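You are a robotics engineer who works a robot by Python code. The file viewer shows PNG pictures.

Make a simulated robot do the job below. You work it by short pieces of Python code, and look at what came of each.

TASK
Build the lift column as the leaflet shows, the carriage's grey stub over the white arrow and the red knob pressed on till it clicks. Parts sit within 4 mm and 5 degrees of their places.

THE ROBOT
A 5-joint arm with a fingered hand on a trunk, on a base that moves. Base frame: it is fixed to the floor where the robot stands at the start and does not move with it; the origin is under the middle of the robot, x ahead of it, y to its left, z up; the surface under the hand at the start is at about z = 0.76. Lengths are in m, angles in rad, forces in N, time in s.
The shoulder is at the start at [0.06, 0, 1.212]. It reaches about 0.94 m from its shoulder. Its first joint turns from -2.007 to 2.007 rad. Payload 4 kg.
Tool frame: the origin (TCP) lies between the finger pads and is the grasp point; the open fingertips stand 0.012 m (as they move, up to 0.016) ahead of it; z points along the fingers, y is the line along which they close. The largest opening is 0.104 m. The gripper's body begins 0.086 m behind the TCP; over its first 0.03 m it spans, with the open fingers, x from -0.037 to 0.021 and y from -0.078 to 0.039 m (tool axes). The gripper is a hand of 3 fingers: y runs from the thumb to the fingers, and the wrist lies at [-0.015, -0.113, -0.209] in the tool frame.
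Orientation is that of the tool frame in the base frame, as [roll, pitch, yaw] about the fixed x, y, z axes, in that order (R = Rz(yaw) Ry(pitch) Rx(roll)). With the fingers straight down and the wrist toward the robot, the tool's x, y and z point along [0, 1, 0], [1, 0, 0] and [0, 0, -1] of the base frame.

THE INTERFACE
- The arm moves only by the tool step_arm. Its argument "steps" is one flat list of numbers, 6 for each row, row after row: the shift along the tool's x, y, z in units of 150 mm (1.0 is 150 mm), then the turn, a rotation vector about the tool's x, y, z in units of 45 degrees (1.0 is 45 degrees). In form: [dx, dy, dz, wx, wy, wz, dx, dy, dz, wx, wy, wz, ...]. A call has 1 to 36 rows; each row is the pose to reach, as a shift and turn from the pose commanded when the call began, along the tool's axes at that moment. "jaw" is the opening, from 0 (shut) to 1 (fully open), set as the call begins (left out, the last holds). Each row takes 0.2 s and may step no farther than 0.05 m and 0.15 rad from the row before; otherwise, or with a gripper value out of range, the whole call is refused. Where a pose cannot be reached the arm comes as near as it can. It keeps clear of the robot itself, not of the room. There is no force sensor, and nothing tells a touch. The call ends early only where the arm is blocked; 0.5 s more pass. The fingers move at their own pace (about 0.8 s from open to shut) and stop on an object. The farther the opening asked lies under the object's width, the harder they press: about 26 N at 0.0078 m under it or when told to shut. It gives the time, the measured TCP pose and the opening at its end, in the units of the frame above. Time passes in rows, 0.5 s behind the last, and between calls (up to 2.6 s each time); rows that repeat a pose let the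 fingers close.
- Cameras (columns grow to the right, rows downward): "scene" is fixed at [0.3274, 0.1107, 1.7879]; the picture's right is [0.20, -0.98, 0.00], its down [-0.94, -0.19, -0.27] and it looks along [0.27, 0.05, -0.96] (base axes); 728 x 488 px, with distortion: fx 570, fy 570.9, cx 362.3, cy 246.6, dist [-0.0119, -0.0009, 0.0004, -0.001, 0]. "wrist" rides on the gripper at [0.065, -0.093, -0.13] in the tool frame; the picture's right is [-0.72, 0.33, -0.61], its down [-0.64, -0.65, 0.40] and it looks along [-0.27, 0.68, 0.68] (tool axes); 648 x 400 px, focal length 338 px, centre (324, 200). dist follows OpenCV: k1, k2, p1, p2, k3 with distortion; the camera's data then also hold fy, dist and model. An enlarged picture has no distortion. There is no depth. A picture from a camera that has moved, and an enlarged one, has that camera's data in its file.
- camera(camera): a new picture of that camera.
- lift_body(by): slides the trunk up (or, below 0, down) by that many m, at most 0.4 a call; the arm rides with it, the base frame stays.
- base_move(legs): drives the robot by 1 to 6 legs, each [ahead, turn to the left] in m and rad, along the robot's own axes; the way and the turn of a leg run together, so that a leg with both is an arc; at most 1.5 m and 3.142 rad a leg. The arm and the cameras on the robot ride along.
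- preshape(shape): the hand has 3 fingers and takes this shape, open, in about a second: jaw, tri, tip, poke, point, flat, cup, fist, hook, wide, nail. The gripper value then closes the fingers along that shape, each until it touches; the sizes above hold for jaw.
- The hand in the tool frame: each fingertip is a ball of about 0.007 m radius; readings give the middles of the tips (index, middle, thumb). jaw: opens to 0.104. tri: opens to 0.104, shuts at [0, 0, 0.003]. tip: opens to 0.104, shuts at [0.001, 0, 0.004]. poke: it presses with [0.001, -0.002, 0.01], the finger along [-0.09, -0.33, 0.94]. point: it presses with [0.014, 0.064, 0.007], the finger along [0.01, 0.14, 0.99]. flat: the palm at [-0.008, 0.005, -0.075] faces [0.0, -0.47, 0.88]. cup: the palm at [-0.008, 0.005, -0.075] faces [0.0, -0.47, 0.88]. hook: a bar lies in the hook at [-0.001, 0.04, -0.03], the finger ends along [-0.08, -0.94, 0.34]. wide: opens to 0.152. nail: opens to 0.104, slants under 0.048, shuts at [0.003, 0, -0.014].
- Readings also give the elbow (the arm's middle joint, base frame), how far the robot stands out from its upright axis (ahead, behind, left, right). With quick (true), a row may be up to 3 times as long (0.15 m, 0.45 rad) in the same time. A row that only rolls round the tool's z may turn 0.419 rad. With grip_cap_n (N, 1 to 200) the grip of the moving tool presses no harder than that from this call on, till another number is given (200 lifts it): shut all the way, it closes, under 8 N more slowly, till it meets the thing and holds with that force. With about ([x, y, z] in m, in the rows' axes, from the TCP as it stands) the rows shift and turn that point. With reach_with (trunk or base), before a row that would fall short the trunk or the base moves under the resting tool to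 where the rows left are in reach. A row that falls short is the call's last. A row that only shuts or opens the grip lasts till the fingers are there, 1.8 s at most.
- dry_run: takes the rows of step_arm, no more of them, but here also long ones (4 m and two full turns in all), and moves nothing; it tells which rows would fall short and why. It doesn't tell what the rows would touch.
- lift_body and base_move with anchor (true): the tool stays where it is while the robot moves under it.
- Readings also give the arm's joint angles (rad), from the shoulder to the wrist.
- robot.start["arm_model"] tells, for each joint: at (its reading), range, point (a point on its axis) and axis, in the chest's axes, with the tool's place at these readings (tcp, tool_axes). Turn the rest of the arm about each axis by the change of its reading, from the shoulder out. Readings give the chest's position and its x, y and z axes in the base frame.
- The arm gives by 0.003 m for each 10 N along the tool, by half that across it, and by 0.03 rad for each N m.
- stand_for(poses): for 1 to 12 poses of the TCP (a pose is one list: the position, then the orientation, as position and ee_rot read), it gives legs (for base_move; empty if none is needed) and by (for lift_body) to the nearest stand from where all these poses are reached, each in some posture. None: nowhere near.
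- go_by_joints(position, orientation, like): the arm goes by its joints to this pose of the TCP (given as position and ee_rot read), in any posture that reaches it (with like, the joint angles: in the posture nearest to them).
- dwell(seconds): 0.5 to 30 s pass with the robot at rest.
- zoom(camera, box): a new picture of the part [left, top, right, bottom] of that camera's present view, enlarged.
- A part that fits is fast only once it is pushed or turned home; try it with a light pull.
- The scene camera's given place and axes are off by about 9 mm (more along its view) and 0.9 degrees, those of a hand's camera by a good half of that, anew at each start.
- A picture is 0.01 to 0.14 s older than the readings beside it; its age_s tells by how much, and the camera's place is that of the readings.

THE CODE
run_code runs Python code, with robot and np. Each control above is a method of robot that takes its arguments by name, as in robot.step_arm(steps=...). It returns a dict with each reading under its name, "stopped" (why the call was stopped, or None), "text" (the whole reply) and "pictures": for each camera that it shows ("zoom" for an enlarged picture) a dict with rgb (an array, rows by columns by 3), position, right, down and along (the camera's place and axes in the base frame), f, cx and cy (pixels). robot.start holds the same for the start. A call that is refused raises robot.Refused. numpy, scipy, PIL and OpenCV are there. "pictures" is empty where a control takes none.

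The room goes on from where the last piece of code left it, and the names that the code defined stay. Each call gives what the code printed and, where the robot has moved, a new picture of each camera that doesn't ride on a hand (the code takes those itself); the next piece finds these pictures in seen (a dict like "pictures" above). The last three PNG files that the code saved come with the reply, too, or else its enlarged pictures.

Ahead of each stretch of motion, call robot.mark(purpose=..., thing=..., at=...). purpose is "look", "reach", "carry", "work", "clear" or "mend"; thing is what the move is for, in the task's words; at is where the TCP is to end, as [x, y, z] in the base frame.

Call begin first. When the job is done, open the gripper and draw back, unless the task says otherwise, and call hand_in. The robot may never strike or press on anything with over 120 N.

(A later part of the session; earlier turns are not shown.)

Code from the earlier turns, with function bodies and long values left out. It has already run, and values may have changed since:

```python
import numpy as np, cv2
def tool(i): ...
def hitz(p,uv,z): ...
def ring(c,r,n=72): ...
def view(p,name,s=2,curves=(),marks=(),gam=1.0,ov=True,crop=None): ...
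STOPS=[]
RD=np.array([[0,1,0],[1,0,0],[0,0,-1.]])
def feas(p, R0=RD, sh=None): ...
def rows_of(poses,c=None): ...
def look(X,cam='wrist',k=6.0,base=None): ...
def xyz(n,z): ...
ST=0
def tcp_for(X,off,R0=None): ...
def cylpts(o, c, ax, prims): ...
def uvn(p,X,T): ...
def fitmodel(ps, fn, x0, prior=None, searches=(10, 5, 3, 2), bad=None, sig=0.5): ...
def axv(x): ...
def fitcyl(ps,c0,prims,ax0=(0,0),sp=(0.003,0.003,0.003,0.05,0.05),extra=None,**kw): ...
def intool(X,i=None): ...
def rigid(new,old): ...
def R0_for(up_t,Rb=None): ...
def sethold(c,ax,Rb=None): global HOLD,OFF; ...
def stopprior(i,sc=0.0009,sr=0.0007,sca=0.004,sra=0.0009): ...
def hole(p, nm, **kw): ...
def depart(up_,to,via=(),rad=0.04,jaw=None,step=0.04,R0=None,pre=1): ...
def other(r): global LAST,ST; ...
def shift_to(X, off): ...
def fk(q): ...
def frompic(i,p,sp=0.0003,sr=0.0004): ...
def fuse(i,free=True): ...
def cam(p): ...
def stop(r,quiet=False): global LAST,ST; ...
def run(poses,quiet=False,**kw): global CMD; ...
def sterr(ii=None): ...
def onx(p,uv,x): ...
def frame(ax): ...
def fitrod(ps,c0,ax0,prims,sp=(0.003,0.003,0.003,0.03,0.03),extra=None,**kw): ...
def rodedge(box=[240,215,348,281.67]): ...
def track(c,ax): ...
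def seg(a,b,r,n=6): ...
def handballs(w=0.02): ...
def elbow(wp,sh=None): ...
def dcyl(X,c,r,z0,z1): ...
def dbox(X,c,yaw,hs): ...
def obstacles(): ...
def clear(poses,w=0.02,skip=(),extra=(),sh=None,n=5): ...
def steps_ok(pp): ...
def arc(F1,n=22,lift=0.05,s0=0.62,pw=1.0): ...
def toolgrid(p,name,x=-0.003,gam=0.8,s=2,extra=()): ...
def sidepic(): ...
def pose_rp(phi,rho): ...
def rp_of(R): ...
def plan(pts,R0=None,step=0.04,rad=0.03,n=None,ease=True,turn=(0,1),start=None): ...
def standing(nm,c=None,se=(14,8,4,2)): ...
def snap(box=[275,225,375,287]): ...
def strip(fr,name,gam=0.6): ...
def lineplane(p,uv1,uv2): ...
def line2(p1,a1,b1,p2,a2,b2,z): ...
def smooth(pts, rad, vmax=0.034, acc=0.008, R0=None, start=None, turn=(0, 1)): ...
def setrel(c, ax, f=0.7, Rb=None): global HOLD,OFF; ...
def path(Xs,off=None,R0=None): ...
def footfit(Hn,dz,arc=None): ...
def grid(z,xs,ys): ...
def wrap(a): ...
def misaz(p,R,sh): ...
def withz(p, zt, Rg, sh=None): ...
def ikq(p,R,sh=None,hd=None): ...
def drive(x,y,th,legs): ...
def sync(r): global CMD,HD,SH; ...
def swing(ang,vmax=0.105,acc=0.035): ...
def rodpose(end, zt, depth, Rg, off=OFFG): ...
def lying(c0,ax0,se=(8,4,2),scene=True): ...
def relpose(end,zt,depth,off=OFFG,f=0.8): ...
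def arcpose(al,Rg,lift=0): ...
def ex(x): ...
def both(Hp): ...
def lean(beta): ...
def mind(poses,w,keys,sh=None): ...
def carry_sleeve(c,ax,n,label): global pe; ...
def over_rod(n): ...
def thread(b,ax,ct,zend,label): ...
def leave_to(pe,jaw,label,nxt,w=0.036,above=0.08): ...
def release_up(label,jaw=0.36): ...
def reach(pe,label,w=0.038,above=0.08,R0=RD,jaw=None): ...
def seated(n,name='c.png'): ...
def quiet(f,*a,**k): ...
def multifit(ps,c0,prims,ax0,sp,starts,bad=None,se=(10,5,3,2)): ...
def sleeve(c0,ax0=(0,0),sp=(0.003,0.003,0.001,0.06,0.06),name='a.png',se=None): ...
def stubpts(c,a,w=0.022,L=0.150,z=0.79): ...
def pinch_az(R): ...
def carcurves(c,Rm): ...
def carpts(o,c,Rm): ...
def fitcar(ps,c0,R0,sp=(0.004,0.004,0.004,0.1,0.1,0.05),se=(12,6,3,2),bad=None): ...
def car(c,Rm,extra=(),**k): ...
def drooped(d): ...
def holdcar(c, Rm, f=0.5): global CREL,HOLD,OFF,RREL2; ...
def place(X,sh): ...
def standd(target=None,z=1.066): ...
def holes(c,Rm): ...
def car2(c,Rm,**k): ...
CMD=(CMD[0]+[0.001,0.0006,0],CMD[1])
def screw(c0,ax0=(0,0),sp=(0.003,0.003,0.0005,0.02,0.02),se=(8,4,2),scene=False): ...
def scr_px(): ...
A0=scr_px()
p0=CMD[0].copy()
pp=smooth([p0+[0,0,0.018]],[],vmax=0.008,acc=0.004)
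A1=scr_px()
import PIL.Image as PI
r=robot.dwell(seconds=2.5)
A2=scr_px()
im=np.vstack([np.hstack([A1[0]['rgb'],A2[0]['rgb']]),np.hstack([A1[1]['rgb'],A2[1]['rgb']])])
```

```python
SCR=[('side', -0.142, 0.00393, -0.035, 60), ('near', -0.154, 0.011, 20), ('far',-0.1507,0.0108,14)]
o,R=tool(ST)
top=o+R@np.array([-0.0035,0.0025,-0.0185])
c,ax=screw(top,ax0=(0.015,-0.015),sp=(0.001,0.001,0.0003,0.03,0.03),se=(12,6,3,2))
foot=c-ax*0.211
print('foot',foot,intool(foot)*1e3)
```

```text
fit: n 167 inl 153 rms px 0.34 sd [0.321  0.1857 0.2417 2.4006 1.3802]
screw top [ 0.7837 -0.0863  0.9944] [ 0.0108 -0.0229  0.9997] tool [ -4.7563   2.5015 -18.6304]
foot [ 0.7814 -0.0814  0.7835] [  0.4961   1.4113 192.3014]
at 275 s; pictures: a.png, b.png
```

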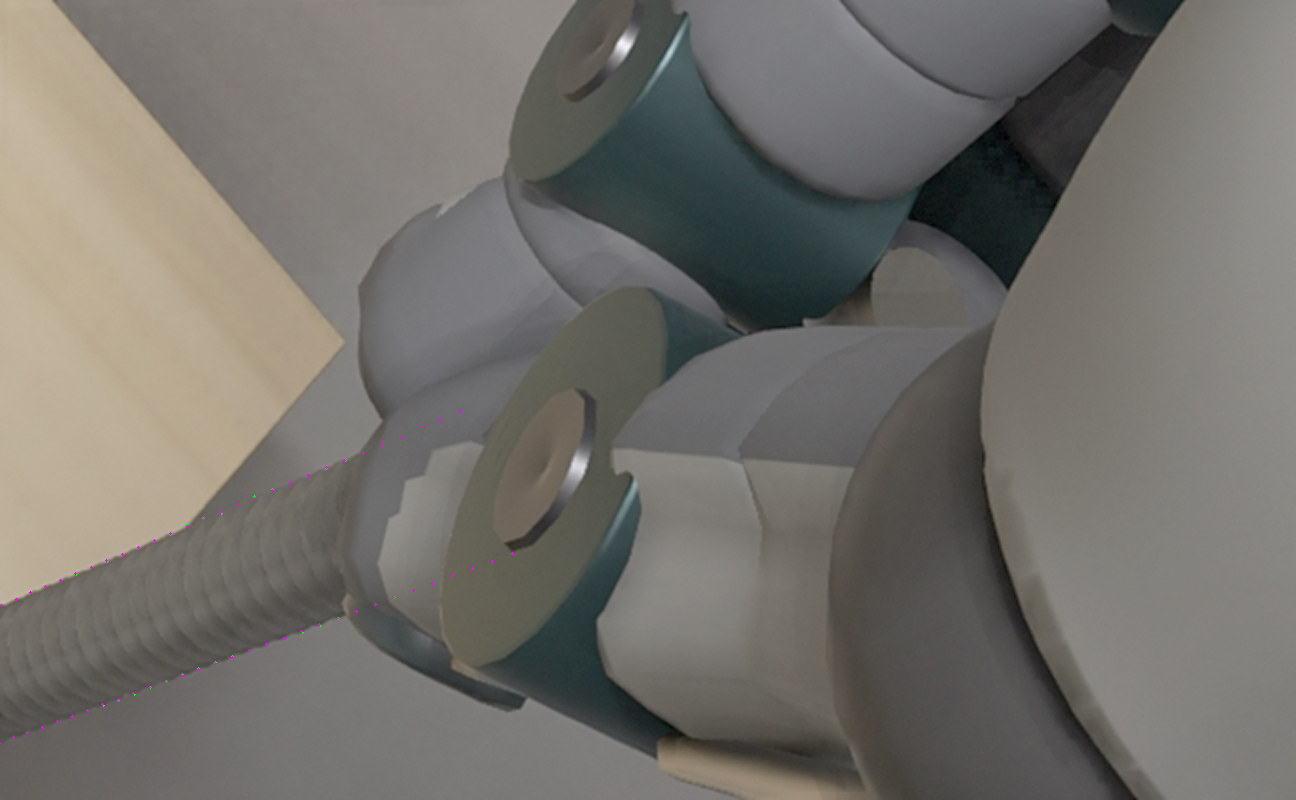

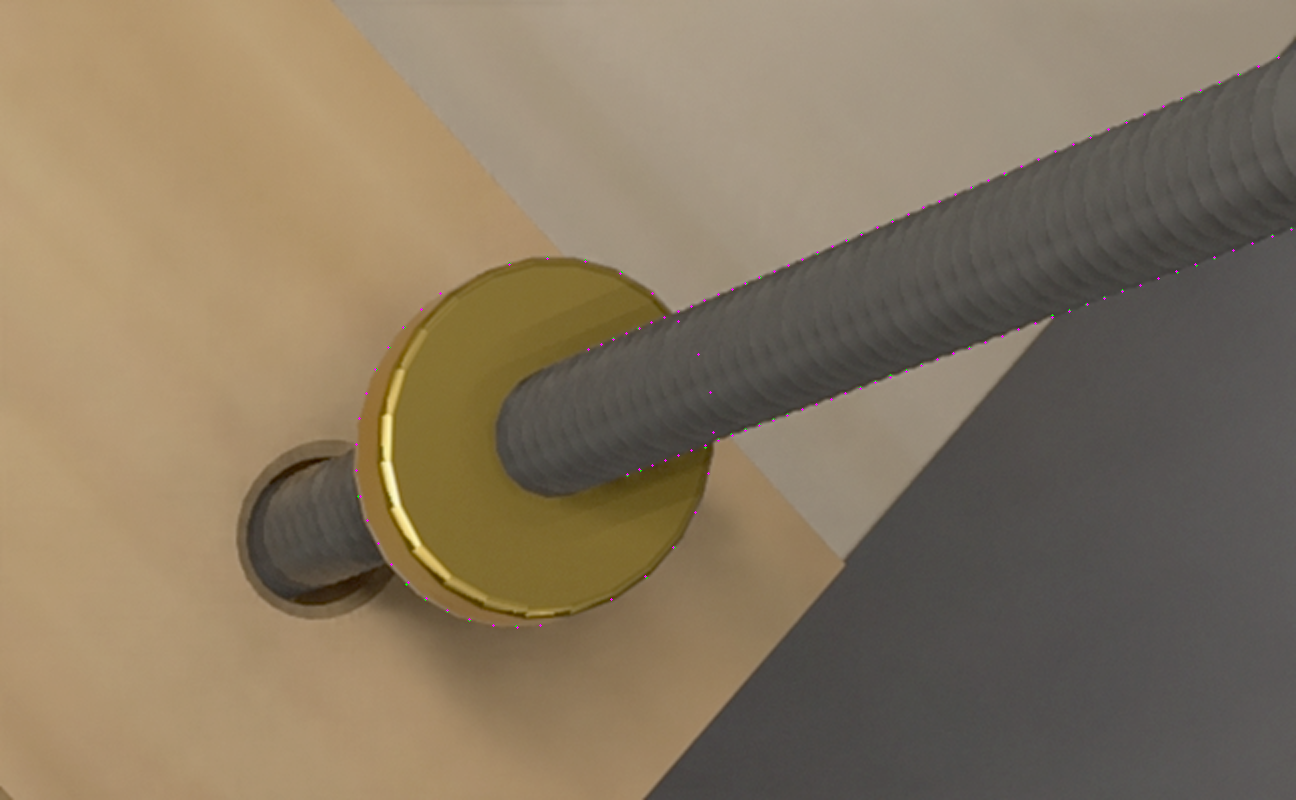

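```python
OFF=intool(foot); HOLD=RD
CC=np.array([0.5112,0.0454,0.924])
d=np.array([np.cos(np.radians(17.5)),np.sin(np.radians(17.5)),0])
p0=CMD[0].copy()
pe=tcp_for(CC+[0,0,0.012],OFF)
pts=[p0+[0,0,0.075],np.r_[(pe+d*0.095)[:2],pe[2]+0.008],pe+[0,0,0.0]]
pp=smooth(pts,[0.04,0.05],vmax=0.032,acc=0.006)
print(len(pp),steps_ok(pp))
for p,Rr in pp:
    f=p+Rr@OFF
    dm=min(np.linalg.norm((f-xyz('H'+n,0))[:2]) for n in 'ABC')
    print(np.round(f*1e3),round(dm*1e3),round(np.linalg.norm((f-CC)[:2])*1e3))
print(robot.dry_run(steps=rows_of(pp))['text'])
clear(pp,0.0,n=5)
```

```text
18 (np.float64(0.03127156169629907), np.float64(0.03757670348801274))
[782. -80. 789.] 260 298
[782. -80. 799.] 260 298
[782. -80. 814.] 260 298
[780. -79. 836.] 259 297
[770. -70. 860.] 246 284
[750. -53. 875.] 221 258
[727. -33. 885.] 194 230
[705. -14. 896.] 167 203
[682.   5. 906.] 142 176
[660.  24. 917.] 120 150
[638.  43. 927.] 100 126
[612.  59. 936.] 82 102
[582.  64. 940.] 62 73
[556.  59. 940.] 44 47
[536.  53. 938.] 35 26
[522.  49. 937.] 35 12
[514.  46. 936.] 38 3
[511.  45. 936.] 39 0
every row is in reach
fingertips at the last pose, as now bent (base frame): [[0.507, 0.048, 1.125], [0.521, 0.036, 1.123], [0.503, 0.042, 1.125]]
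clear [(('thumb', 'screw'), -3, 0), (('fing', 'screw'), -3, 0), (('palm', 'screw'), 71, 0), (('fing', 'rodB'), 84, 16), (('fing', 'rodA'), 85, 16)]
at 275 s; pictures: scene
```

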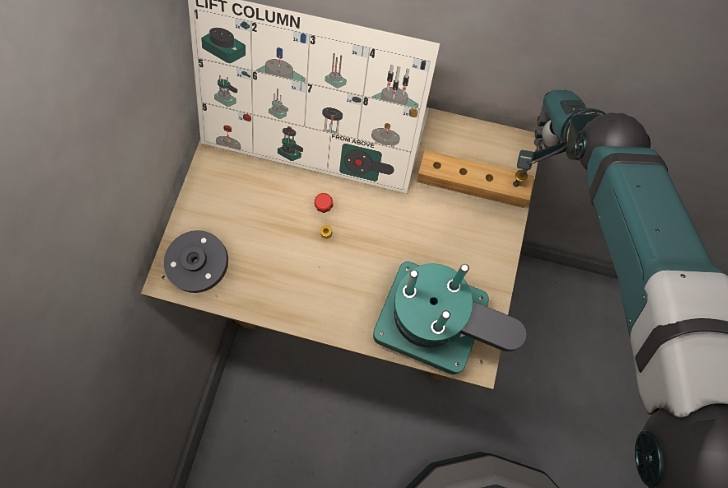

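```python
robot.mark(purpose='carry',thing='lead screw',at=[float(x) for x in pe])
r=run(pp)
print(np.array(r['fingertips'])*1e3,r['width'])
w=look(CC+[0,0,0.015],'wrist',6); s=look(CC+[0,0,0.03],'scene',6)
view(w,'a.png',2,gam=0.6,curves=[ring(CC,0.0067)]); view(s,'b.png',2,gam=0.6,curves=[ring(CC,0.0067)])
A3=scr_px()
im=np.vstack([np.hstack([A2[0]['rgb'],A3[0]['rgb']]),np.hstack([A2[1]['rgb'],A3[1]['rgb']])])
PI.fromarray((255*(im/255.)**0.6).astype('uint8')).save('c.png')
```

```text
st 142 t 279.5 pos [0.5104 0.0436 1.127 ] err mm [ 0.3 -0.7 -1.3] rot mrad [ 2.9  1.5 -3.9] w 0.0 stopped None
[[  5.4   0.8   3. ]
 [-12.    7.2   5.6]
 [  1.3  -6.    2.8]] 0.0
at 279 s; pictures: scene, a.png, b.png, c.png
```

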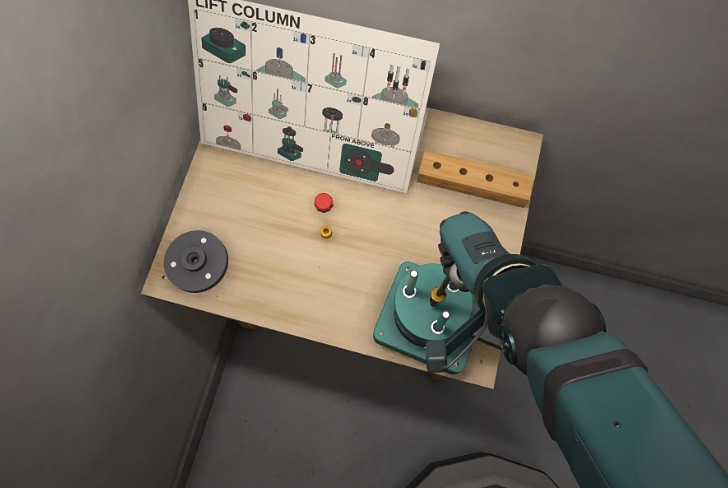

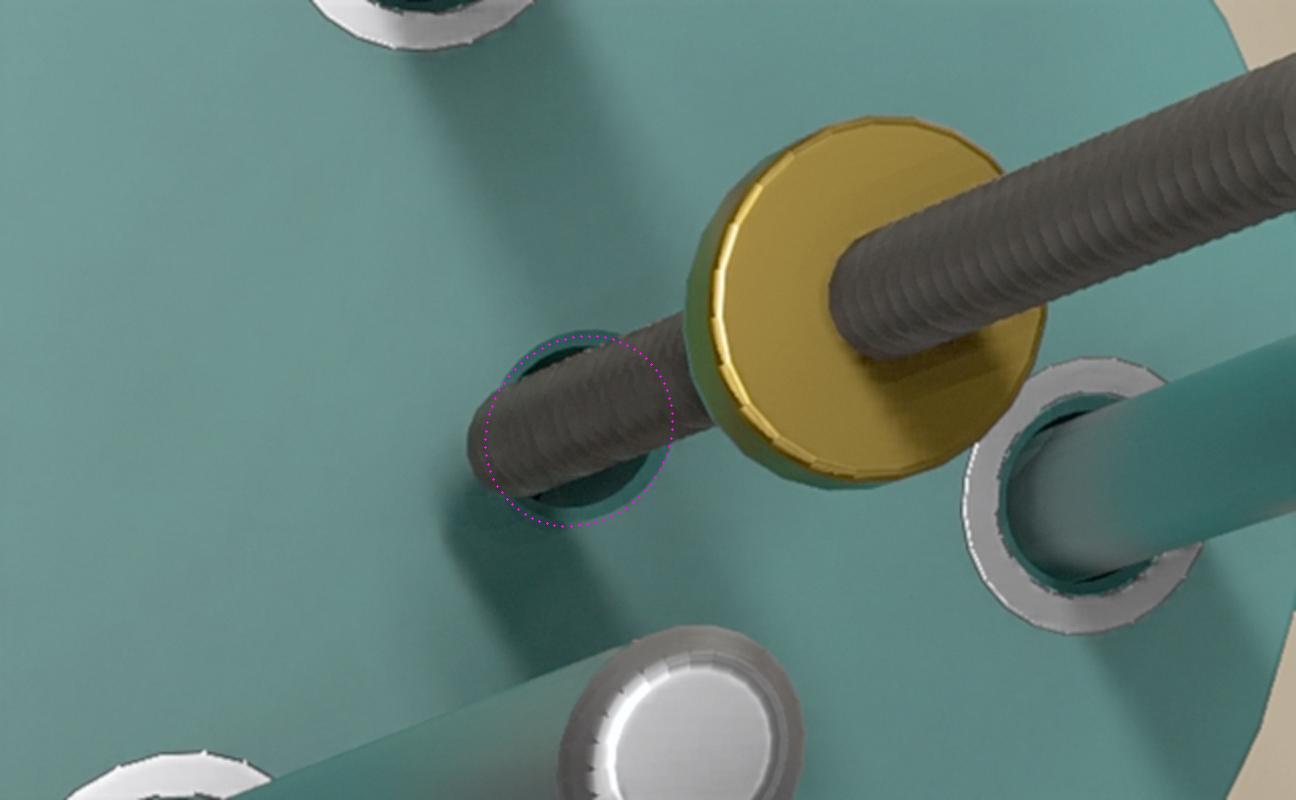

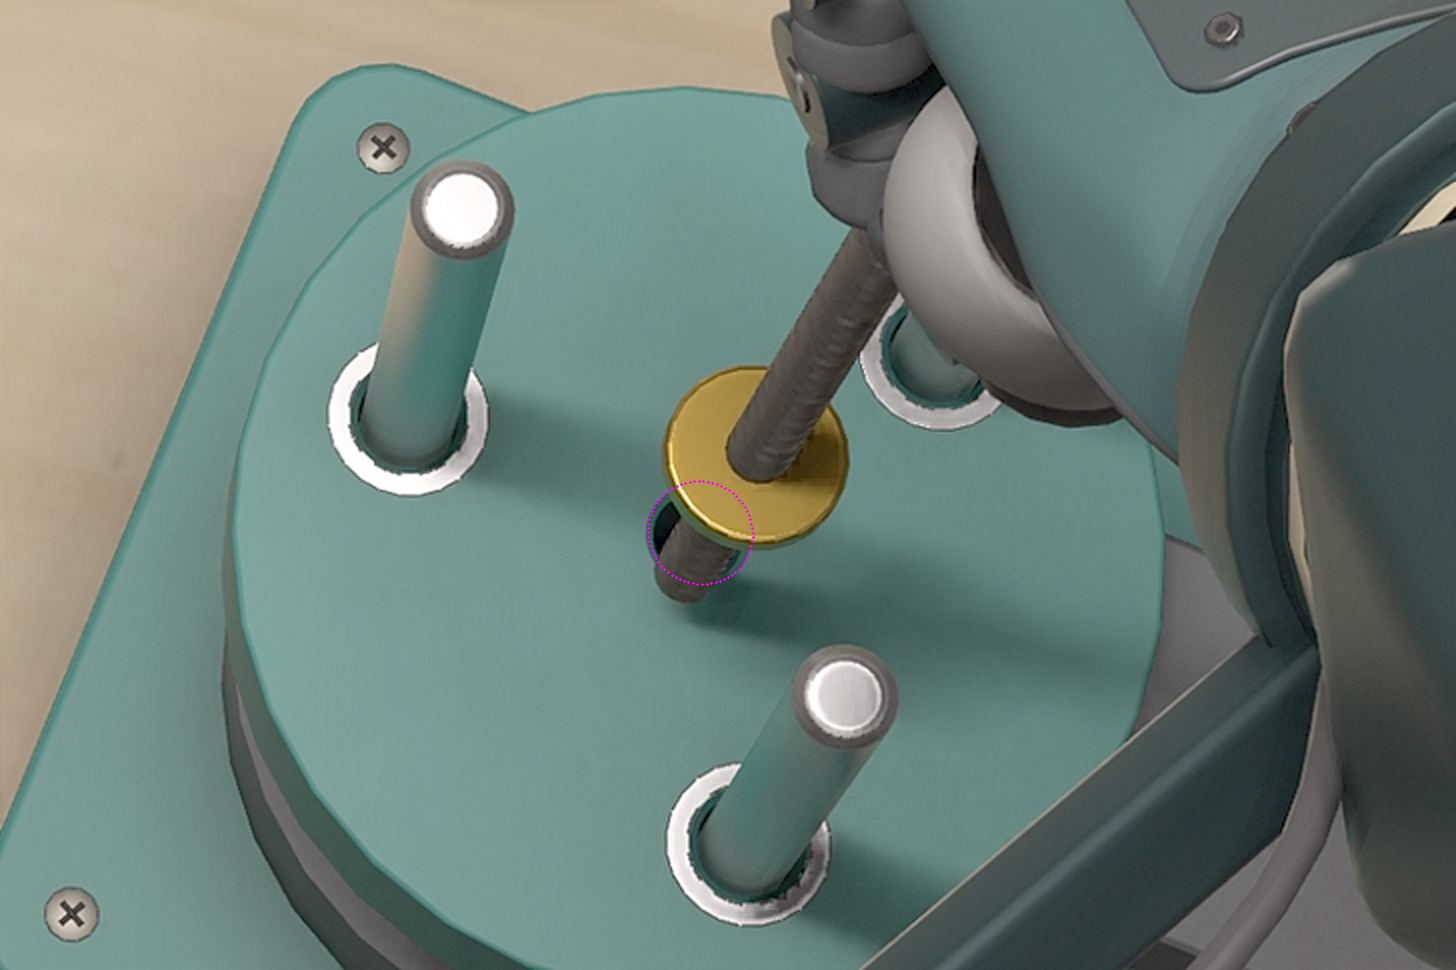

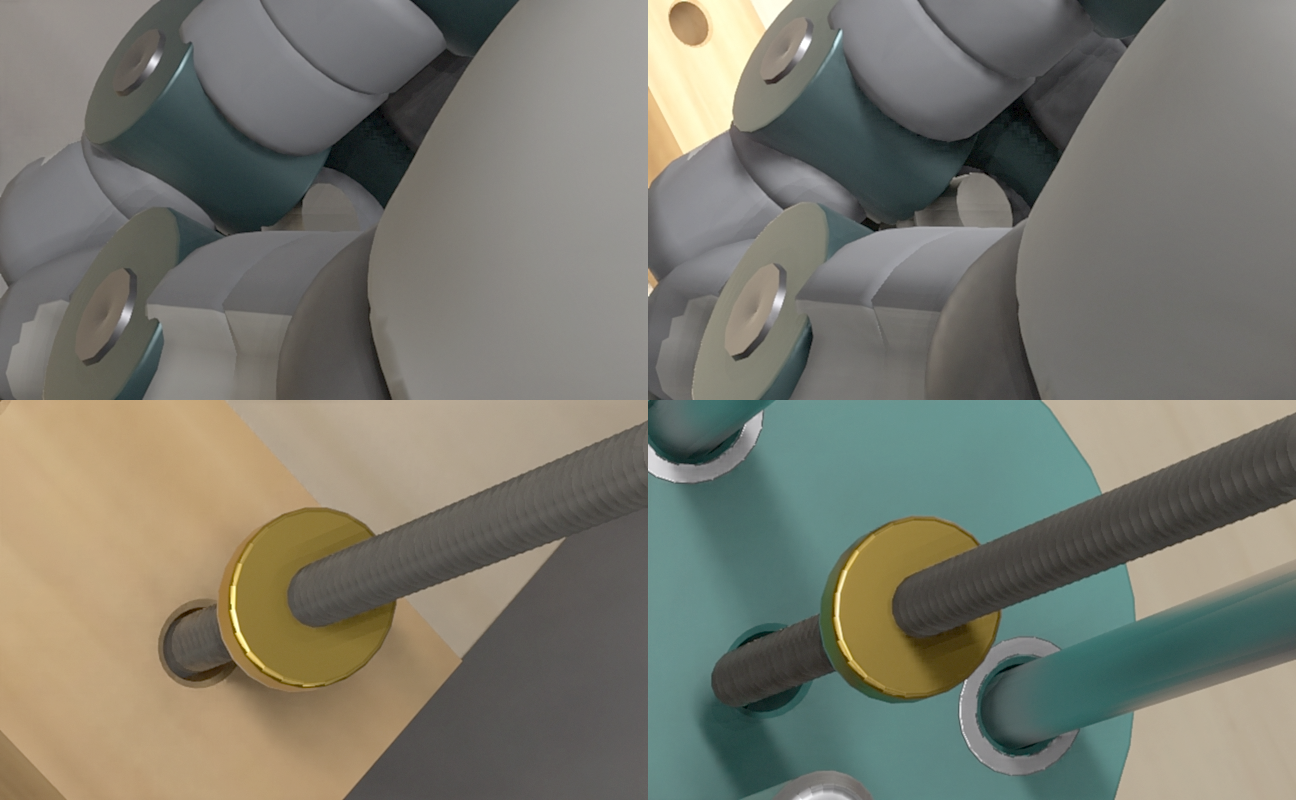

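```python
SCR2=[('side', -0.142, 0.00393, -0.035, 50), ('near', -0.154, 0.011, 20), ('far',-0.1507,0.0108,14),('side',-0.205,0.00393,-0.188,16)]
def scrfit(ax0,scene=True,se=(12,6,3,2),prims=None):
    o,R=tool(ST); top=o+R@np.array([-0.0045,0.0025,-0.0188]); a=np.r_[ax0,1.]
    ps=[look(top-a*0.06,'wrist',4),look(top-a*0.175,'wrist',6)]
    if scene: ps.append(look(top-a*0.15,'scene',6))
    c,ax,cv=fitcyl(ps,top,SCR2 if prims is None else prims,ax0=ax0,sp=(0.001,0.001,0.0004,0.03,0.03),searches=se)
    foot=c-ax*0.211
    print('top',c,'ax',ax,'tool',intool(c)*1e3,'foot',foot,'foot-CC',(foot-CC)*1e3)
    for p,v,n in zip(ps,cv,'abc'): view(p,n+'.png',2,curves=[v,ring(foot,0.0032),ring(CC,0.0067)],gam=0.6)
    return c,ax,ps
c,ax,ps=scrfit((0.05,-0.01))
```

```text
fit: n 327 inl 208 rms px 0.55 sd [0.2941 0.075  0.1933 2.1004 0.5409]
top [0.5117 0.0427 1.1457] ax [ 0.0256 -0.013   0.9996] tool [ -1.3503   0.8444 -18.6295] foot [0.5063 0.0454 0.9348] foot-CC [-4.8848  0.027  10.7512]
at 279 s; pictures: a.png, b.png, c.png
```

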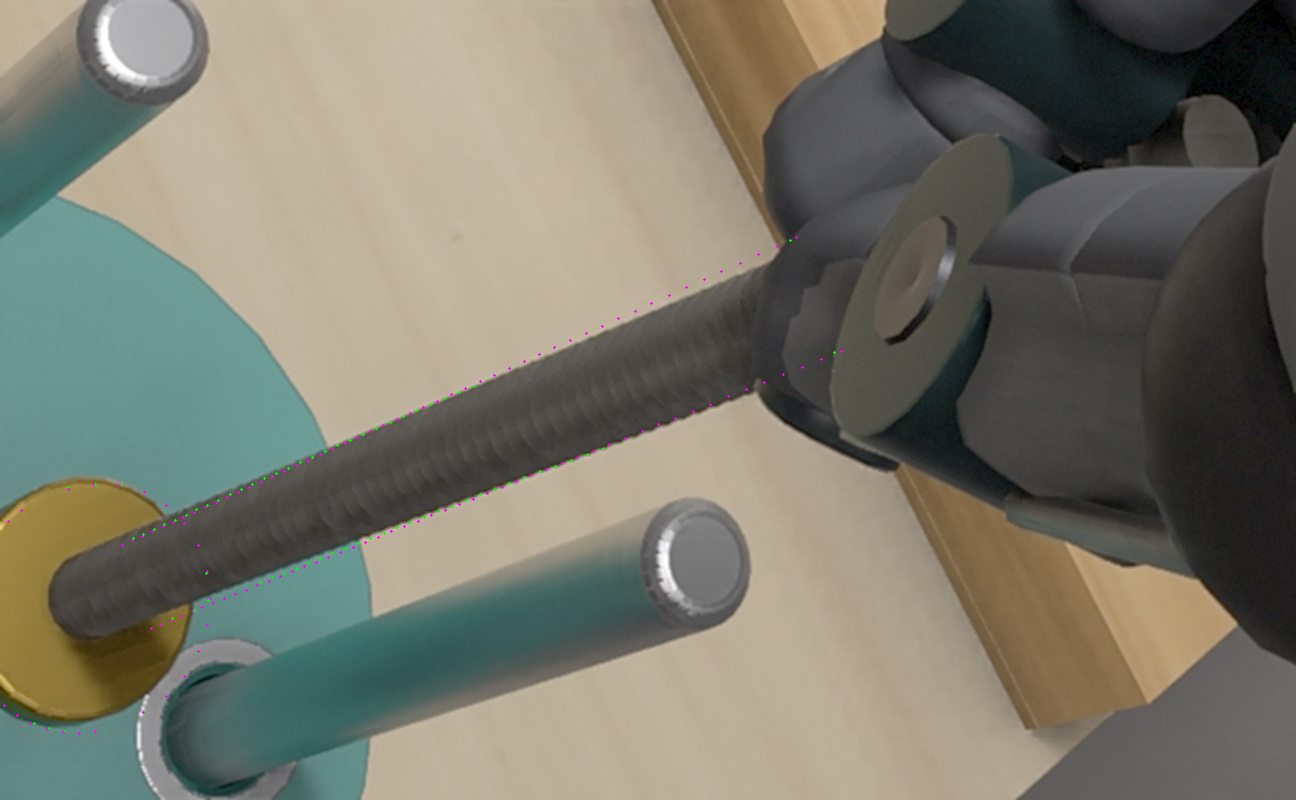

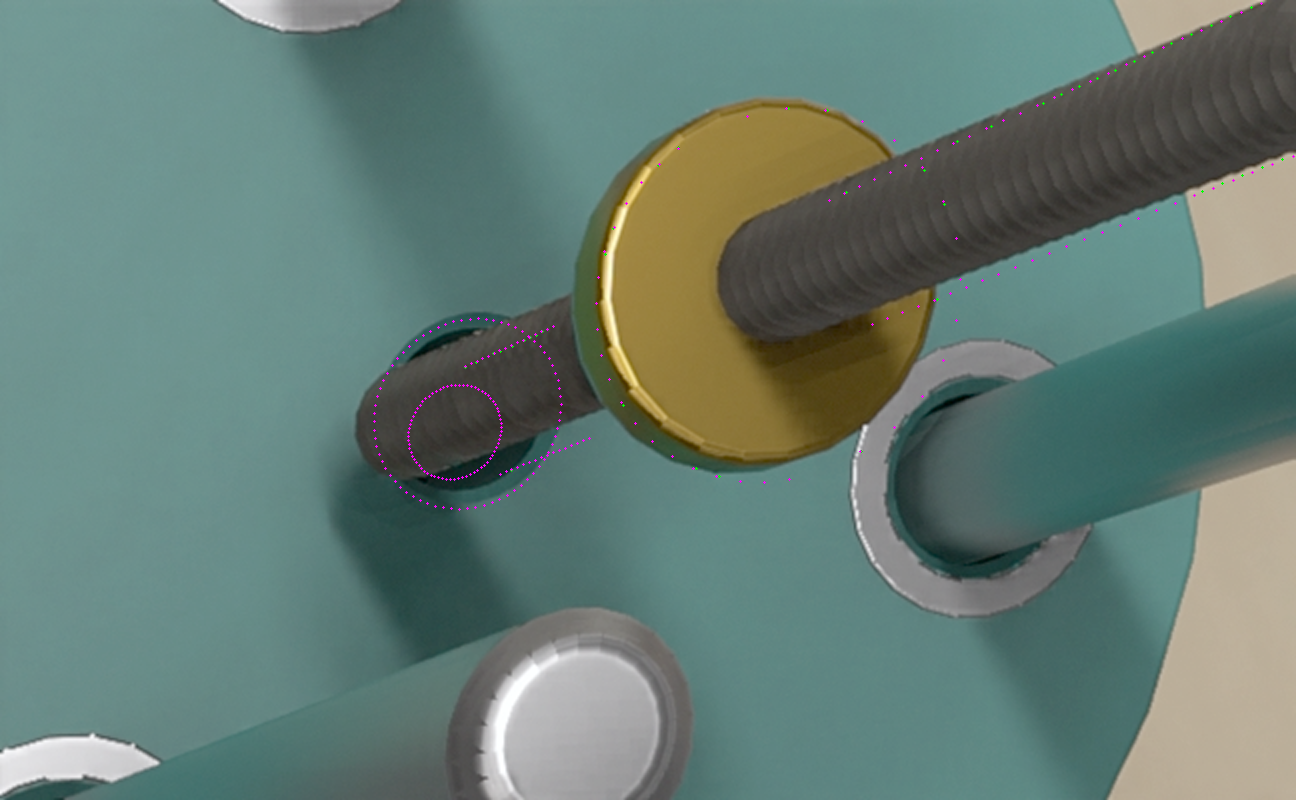

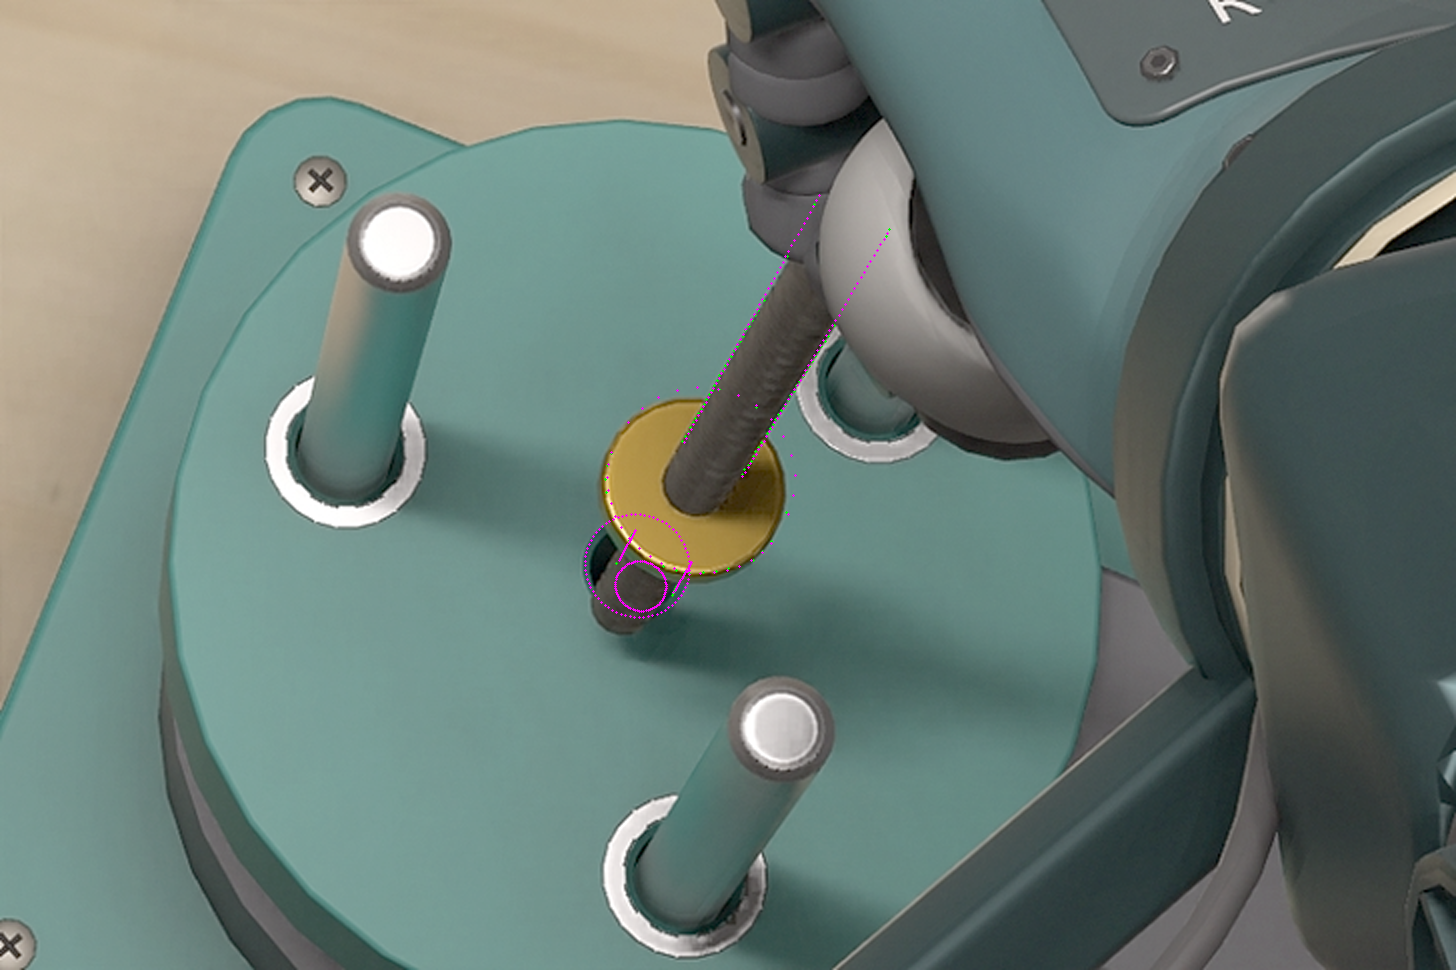

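```python
fl=np.ravel(hitz(ps[1],np.array([772,282])/2,0.995)); fl2=np.ravel(hitz(ps[2],np.array([694,486])/2,0.995)); print(fl,fl2)
for z in (0.928,0.931,0.934,0.937): print(z,(np.ravel(hitz(ps[1],np.array([403,428])/2,z))-CC)*1e3,(np.ravel(hitz(ps[2],np.array([621,607])/2,z))-CC)*1e3)
o,R=tool(ST); top=o+R@np.array([-0.0045,0.0025,-0.0188]); a0=(top-fl)/0.1507; print(a0)
c,ax,ps=scrfit(tuple(a0[:2]),se=(6,3,2))
```

```text
[0.5068 0.0457 0.995 ] [0.5065 0.0456 0.995 ]
0.928 [-5.5873  2.0061  4.    ] [-6.5289  1.6254  4.    ]
0.931 [-6.5189  2.1604  7.    ] [-7.1584  1.8511  7.    ]
0.934 [-7.4506  2.3147 10.    ] [-7.7879  2.0768 10.    ]
0.937 [-8.3822  2.469  13.    ] [-8.4174  2.3024 13.    ]
[ 0.051  -0.0346  1.0008]
fit: n 374 inl 247 rms px 0.45 sd [0.2234 0.0589 0.1729 1.6865 0.4351]
top [0.5131 0.041  1.1473] ax [ 0.0463 -0.033   0.9984] tool [ -3.4591   1.4644 -20.2498] foot [0.5034 0.048  0.9366] foot-CC [-7.8369  2.565  12.6189]
at 279 s; pictures: a.png, b.png, c.png
```

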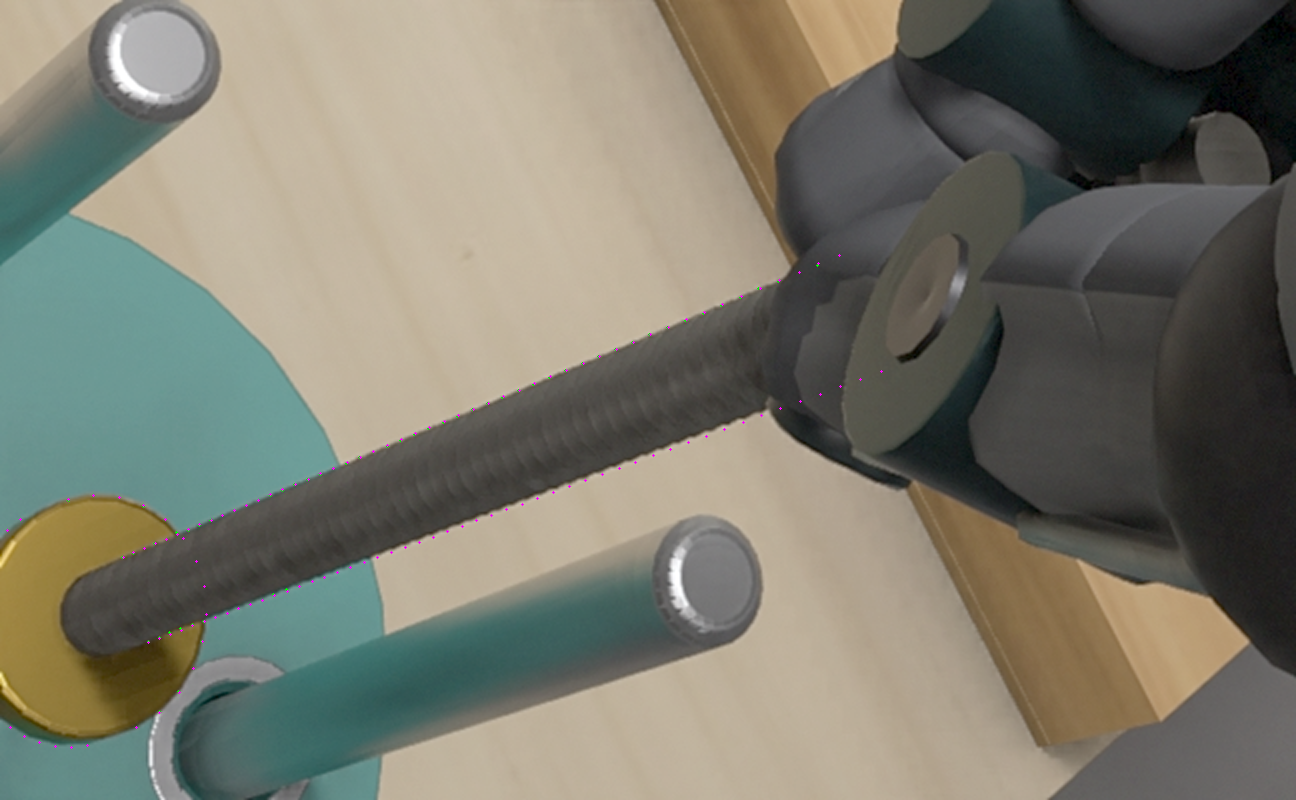

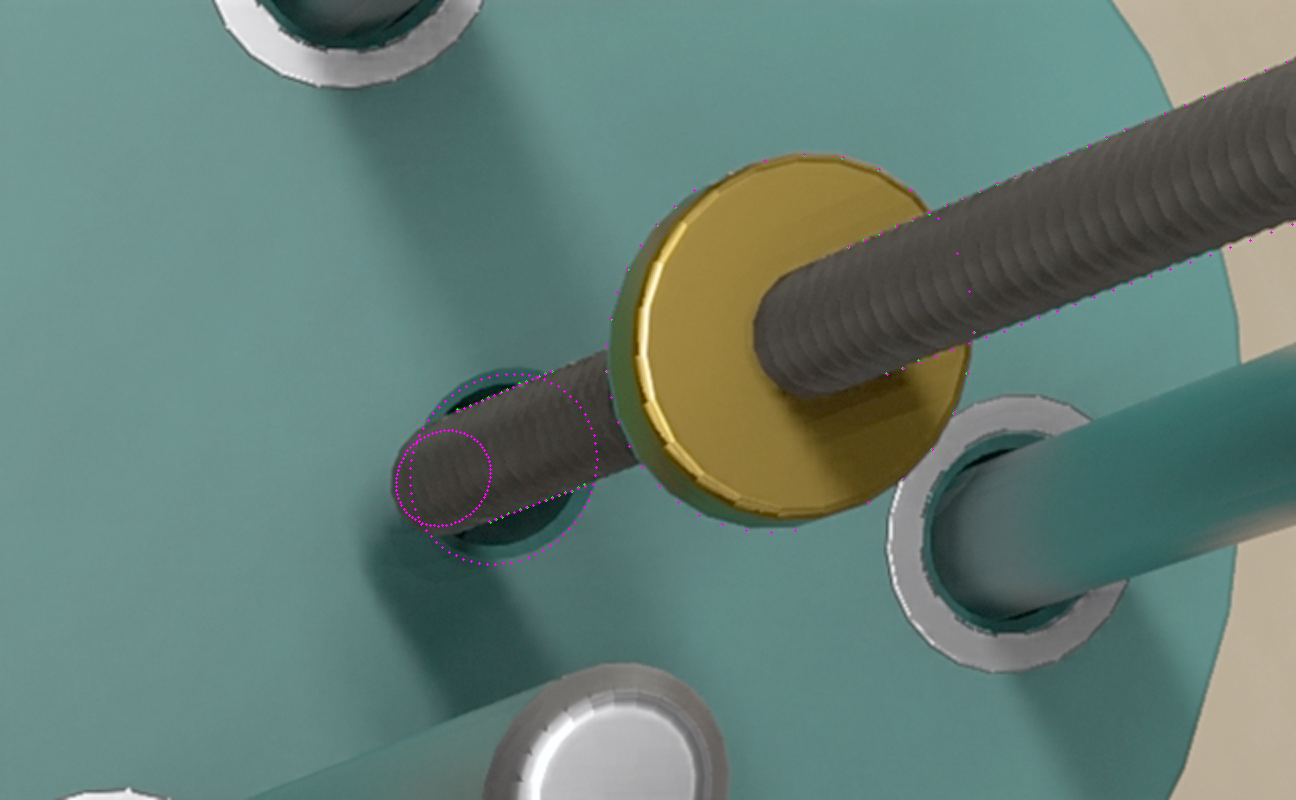

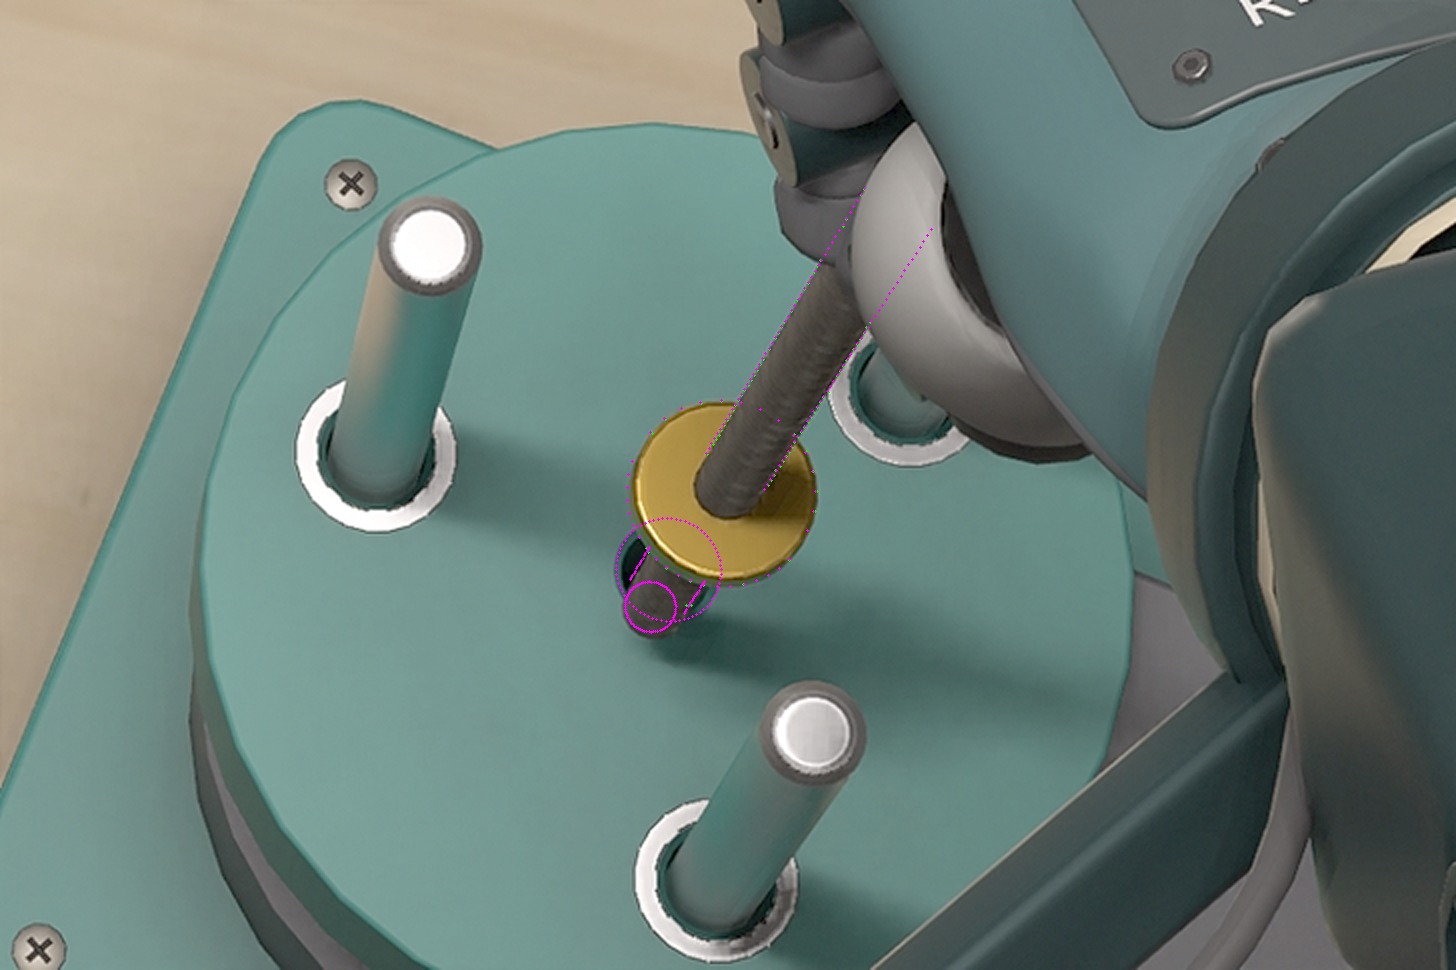

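```python
foot=CC+np.array([-0.0079,0.0023,0.0115]); ax=np.array([0.049,-0.033,1.]); ax/=np.linalg.norm(ax)
Hc=np.ravel(hitz(ps[1],np.array([504,463])/2,0.924)); print('hole',Hc)
setrel(foot,ax)
st=CMD[0]+CMD[1]@OFF; print(st)
Xe=Hc+[0,0,0.004]
a=rp_of(CMD[1]); b=rp_of(HOLD)
pp=[]
for f in (0.15,0.45,0.75,0.93,1.0):
    R0=pose_rp(*(a+(b-a)*f)); X=st+(Xe-st)*np.array([f,f,f**1.5]); p=tcp_for(X,OFF,R0); pp.append((p,feas(p,R0)))
print(steps_ok(pp), pp[-1][0])
assert robot.dry_run(steps=rows_of(pp))['text'].startswith('every row')
r=run(pp)
print(np.array(r['fingertips'])*1e3)
c,ax,ps=scrfit((0.005,-0.003),se=(14,8,4,2))
```

```text
hole [0.5113 0.0458 0.924 ]
OFF [  5.8421  -4.8509 192.4294] up [-0.0489  0.0313 -0.9983]
[0.5033 0.0477 0.9359]
(np.float64(0.0030052614191629677), np.float64(0.028348947136592764)) [0.5086 0.0484 1.1205]
st 143 t 280.7 pos [0.5083 0.0479 1.1202] err mm [-0.3 -0.4 -0.3] rot mrad [ 3.1  2.7 -3.7] w 0.0 stopped None
[[  5.4   0.8   3. ]
 [-12.    7.2   5.6]
 [  1.3  -6.    2.8]]
fit: n 370 inl 312 rms px 0.41 sd [0.224  0.0426 0.1451 1.5884 0.308 ]
top [0.5117 0.046  1.1375] ax [ 0.0035 -0.0004  1.    ] tool [ -4.0637   2.5939 -16.9826] foot [0.5109 0.0461 0.9265] foot-CC [-0.2678  0.6823  2.4693]
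at 281 s; pictures: scene, a.png, b.png, c.png
```

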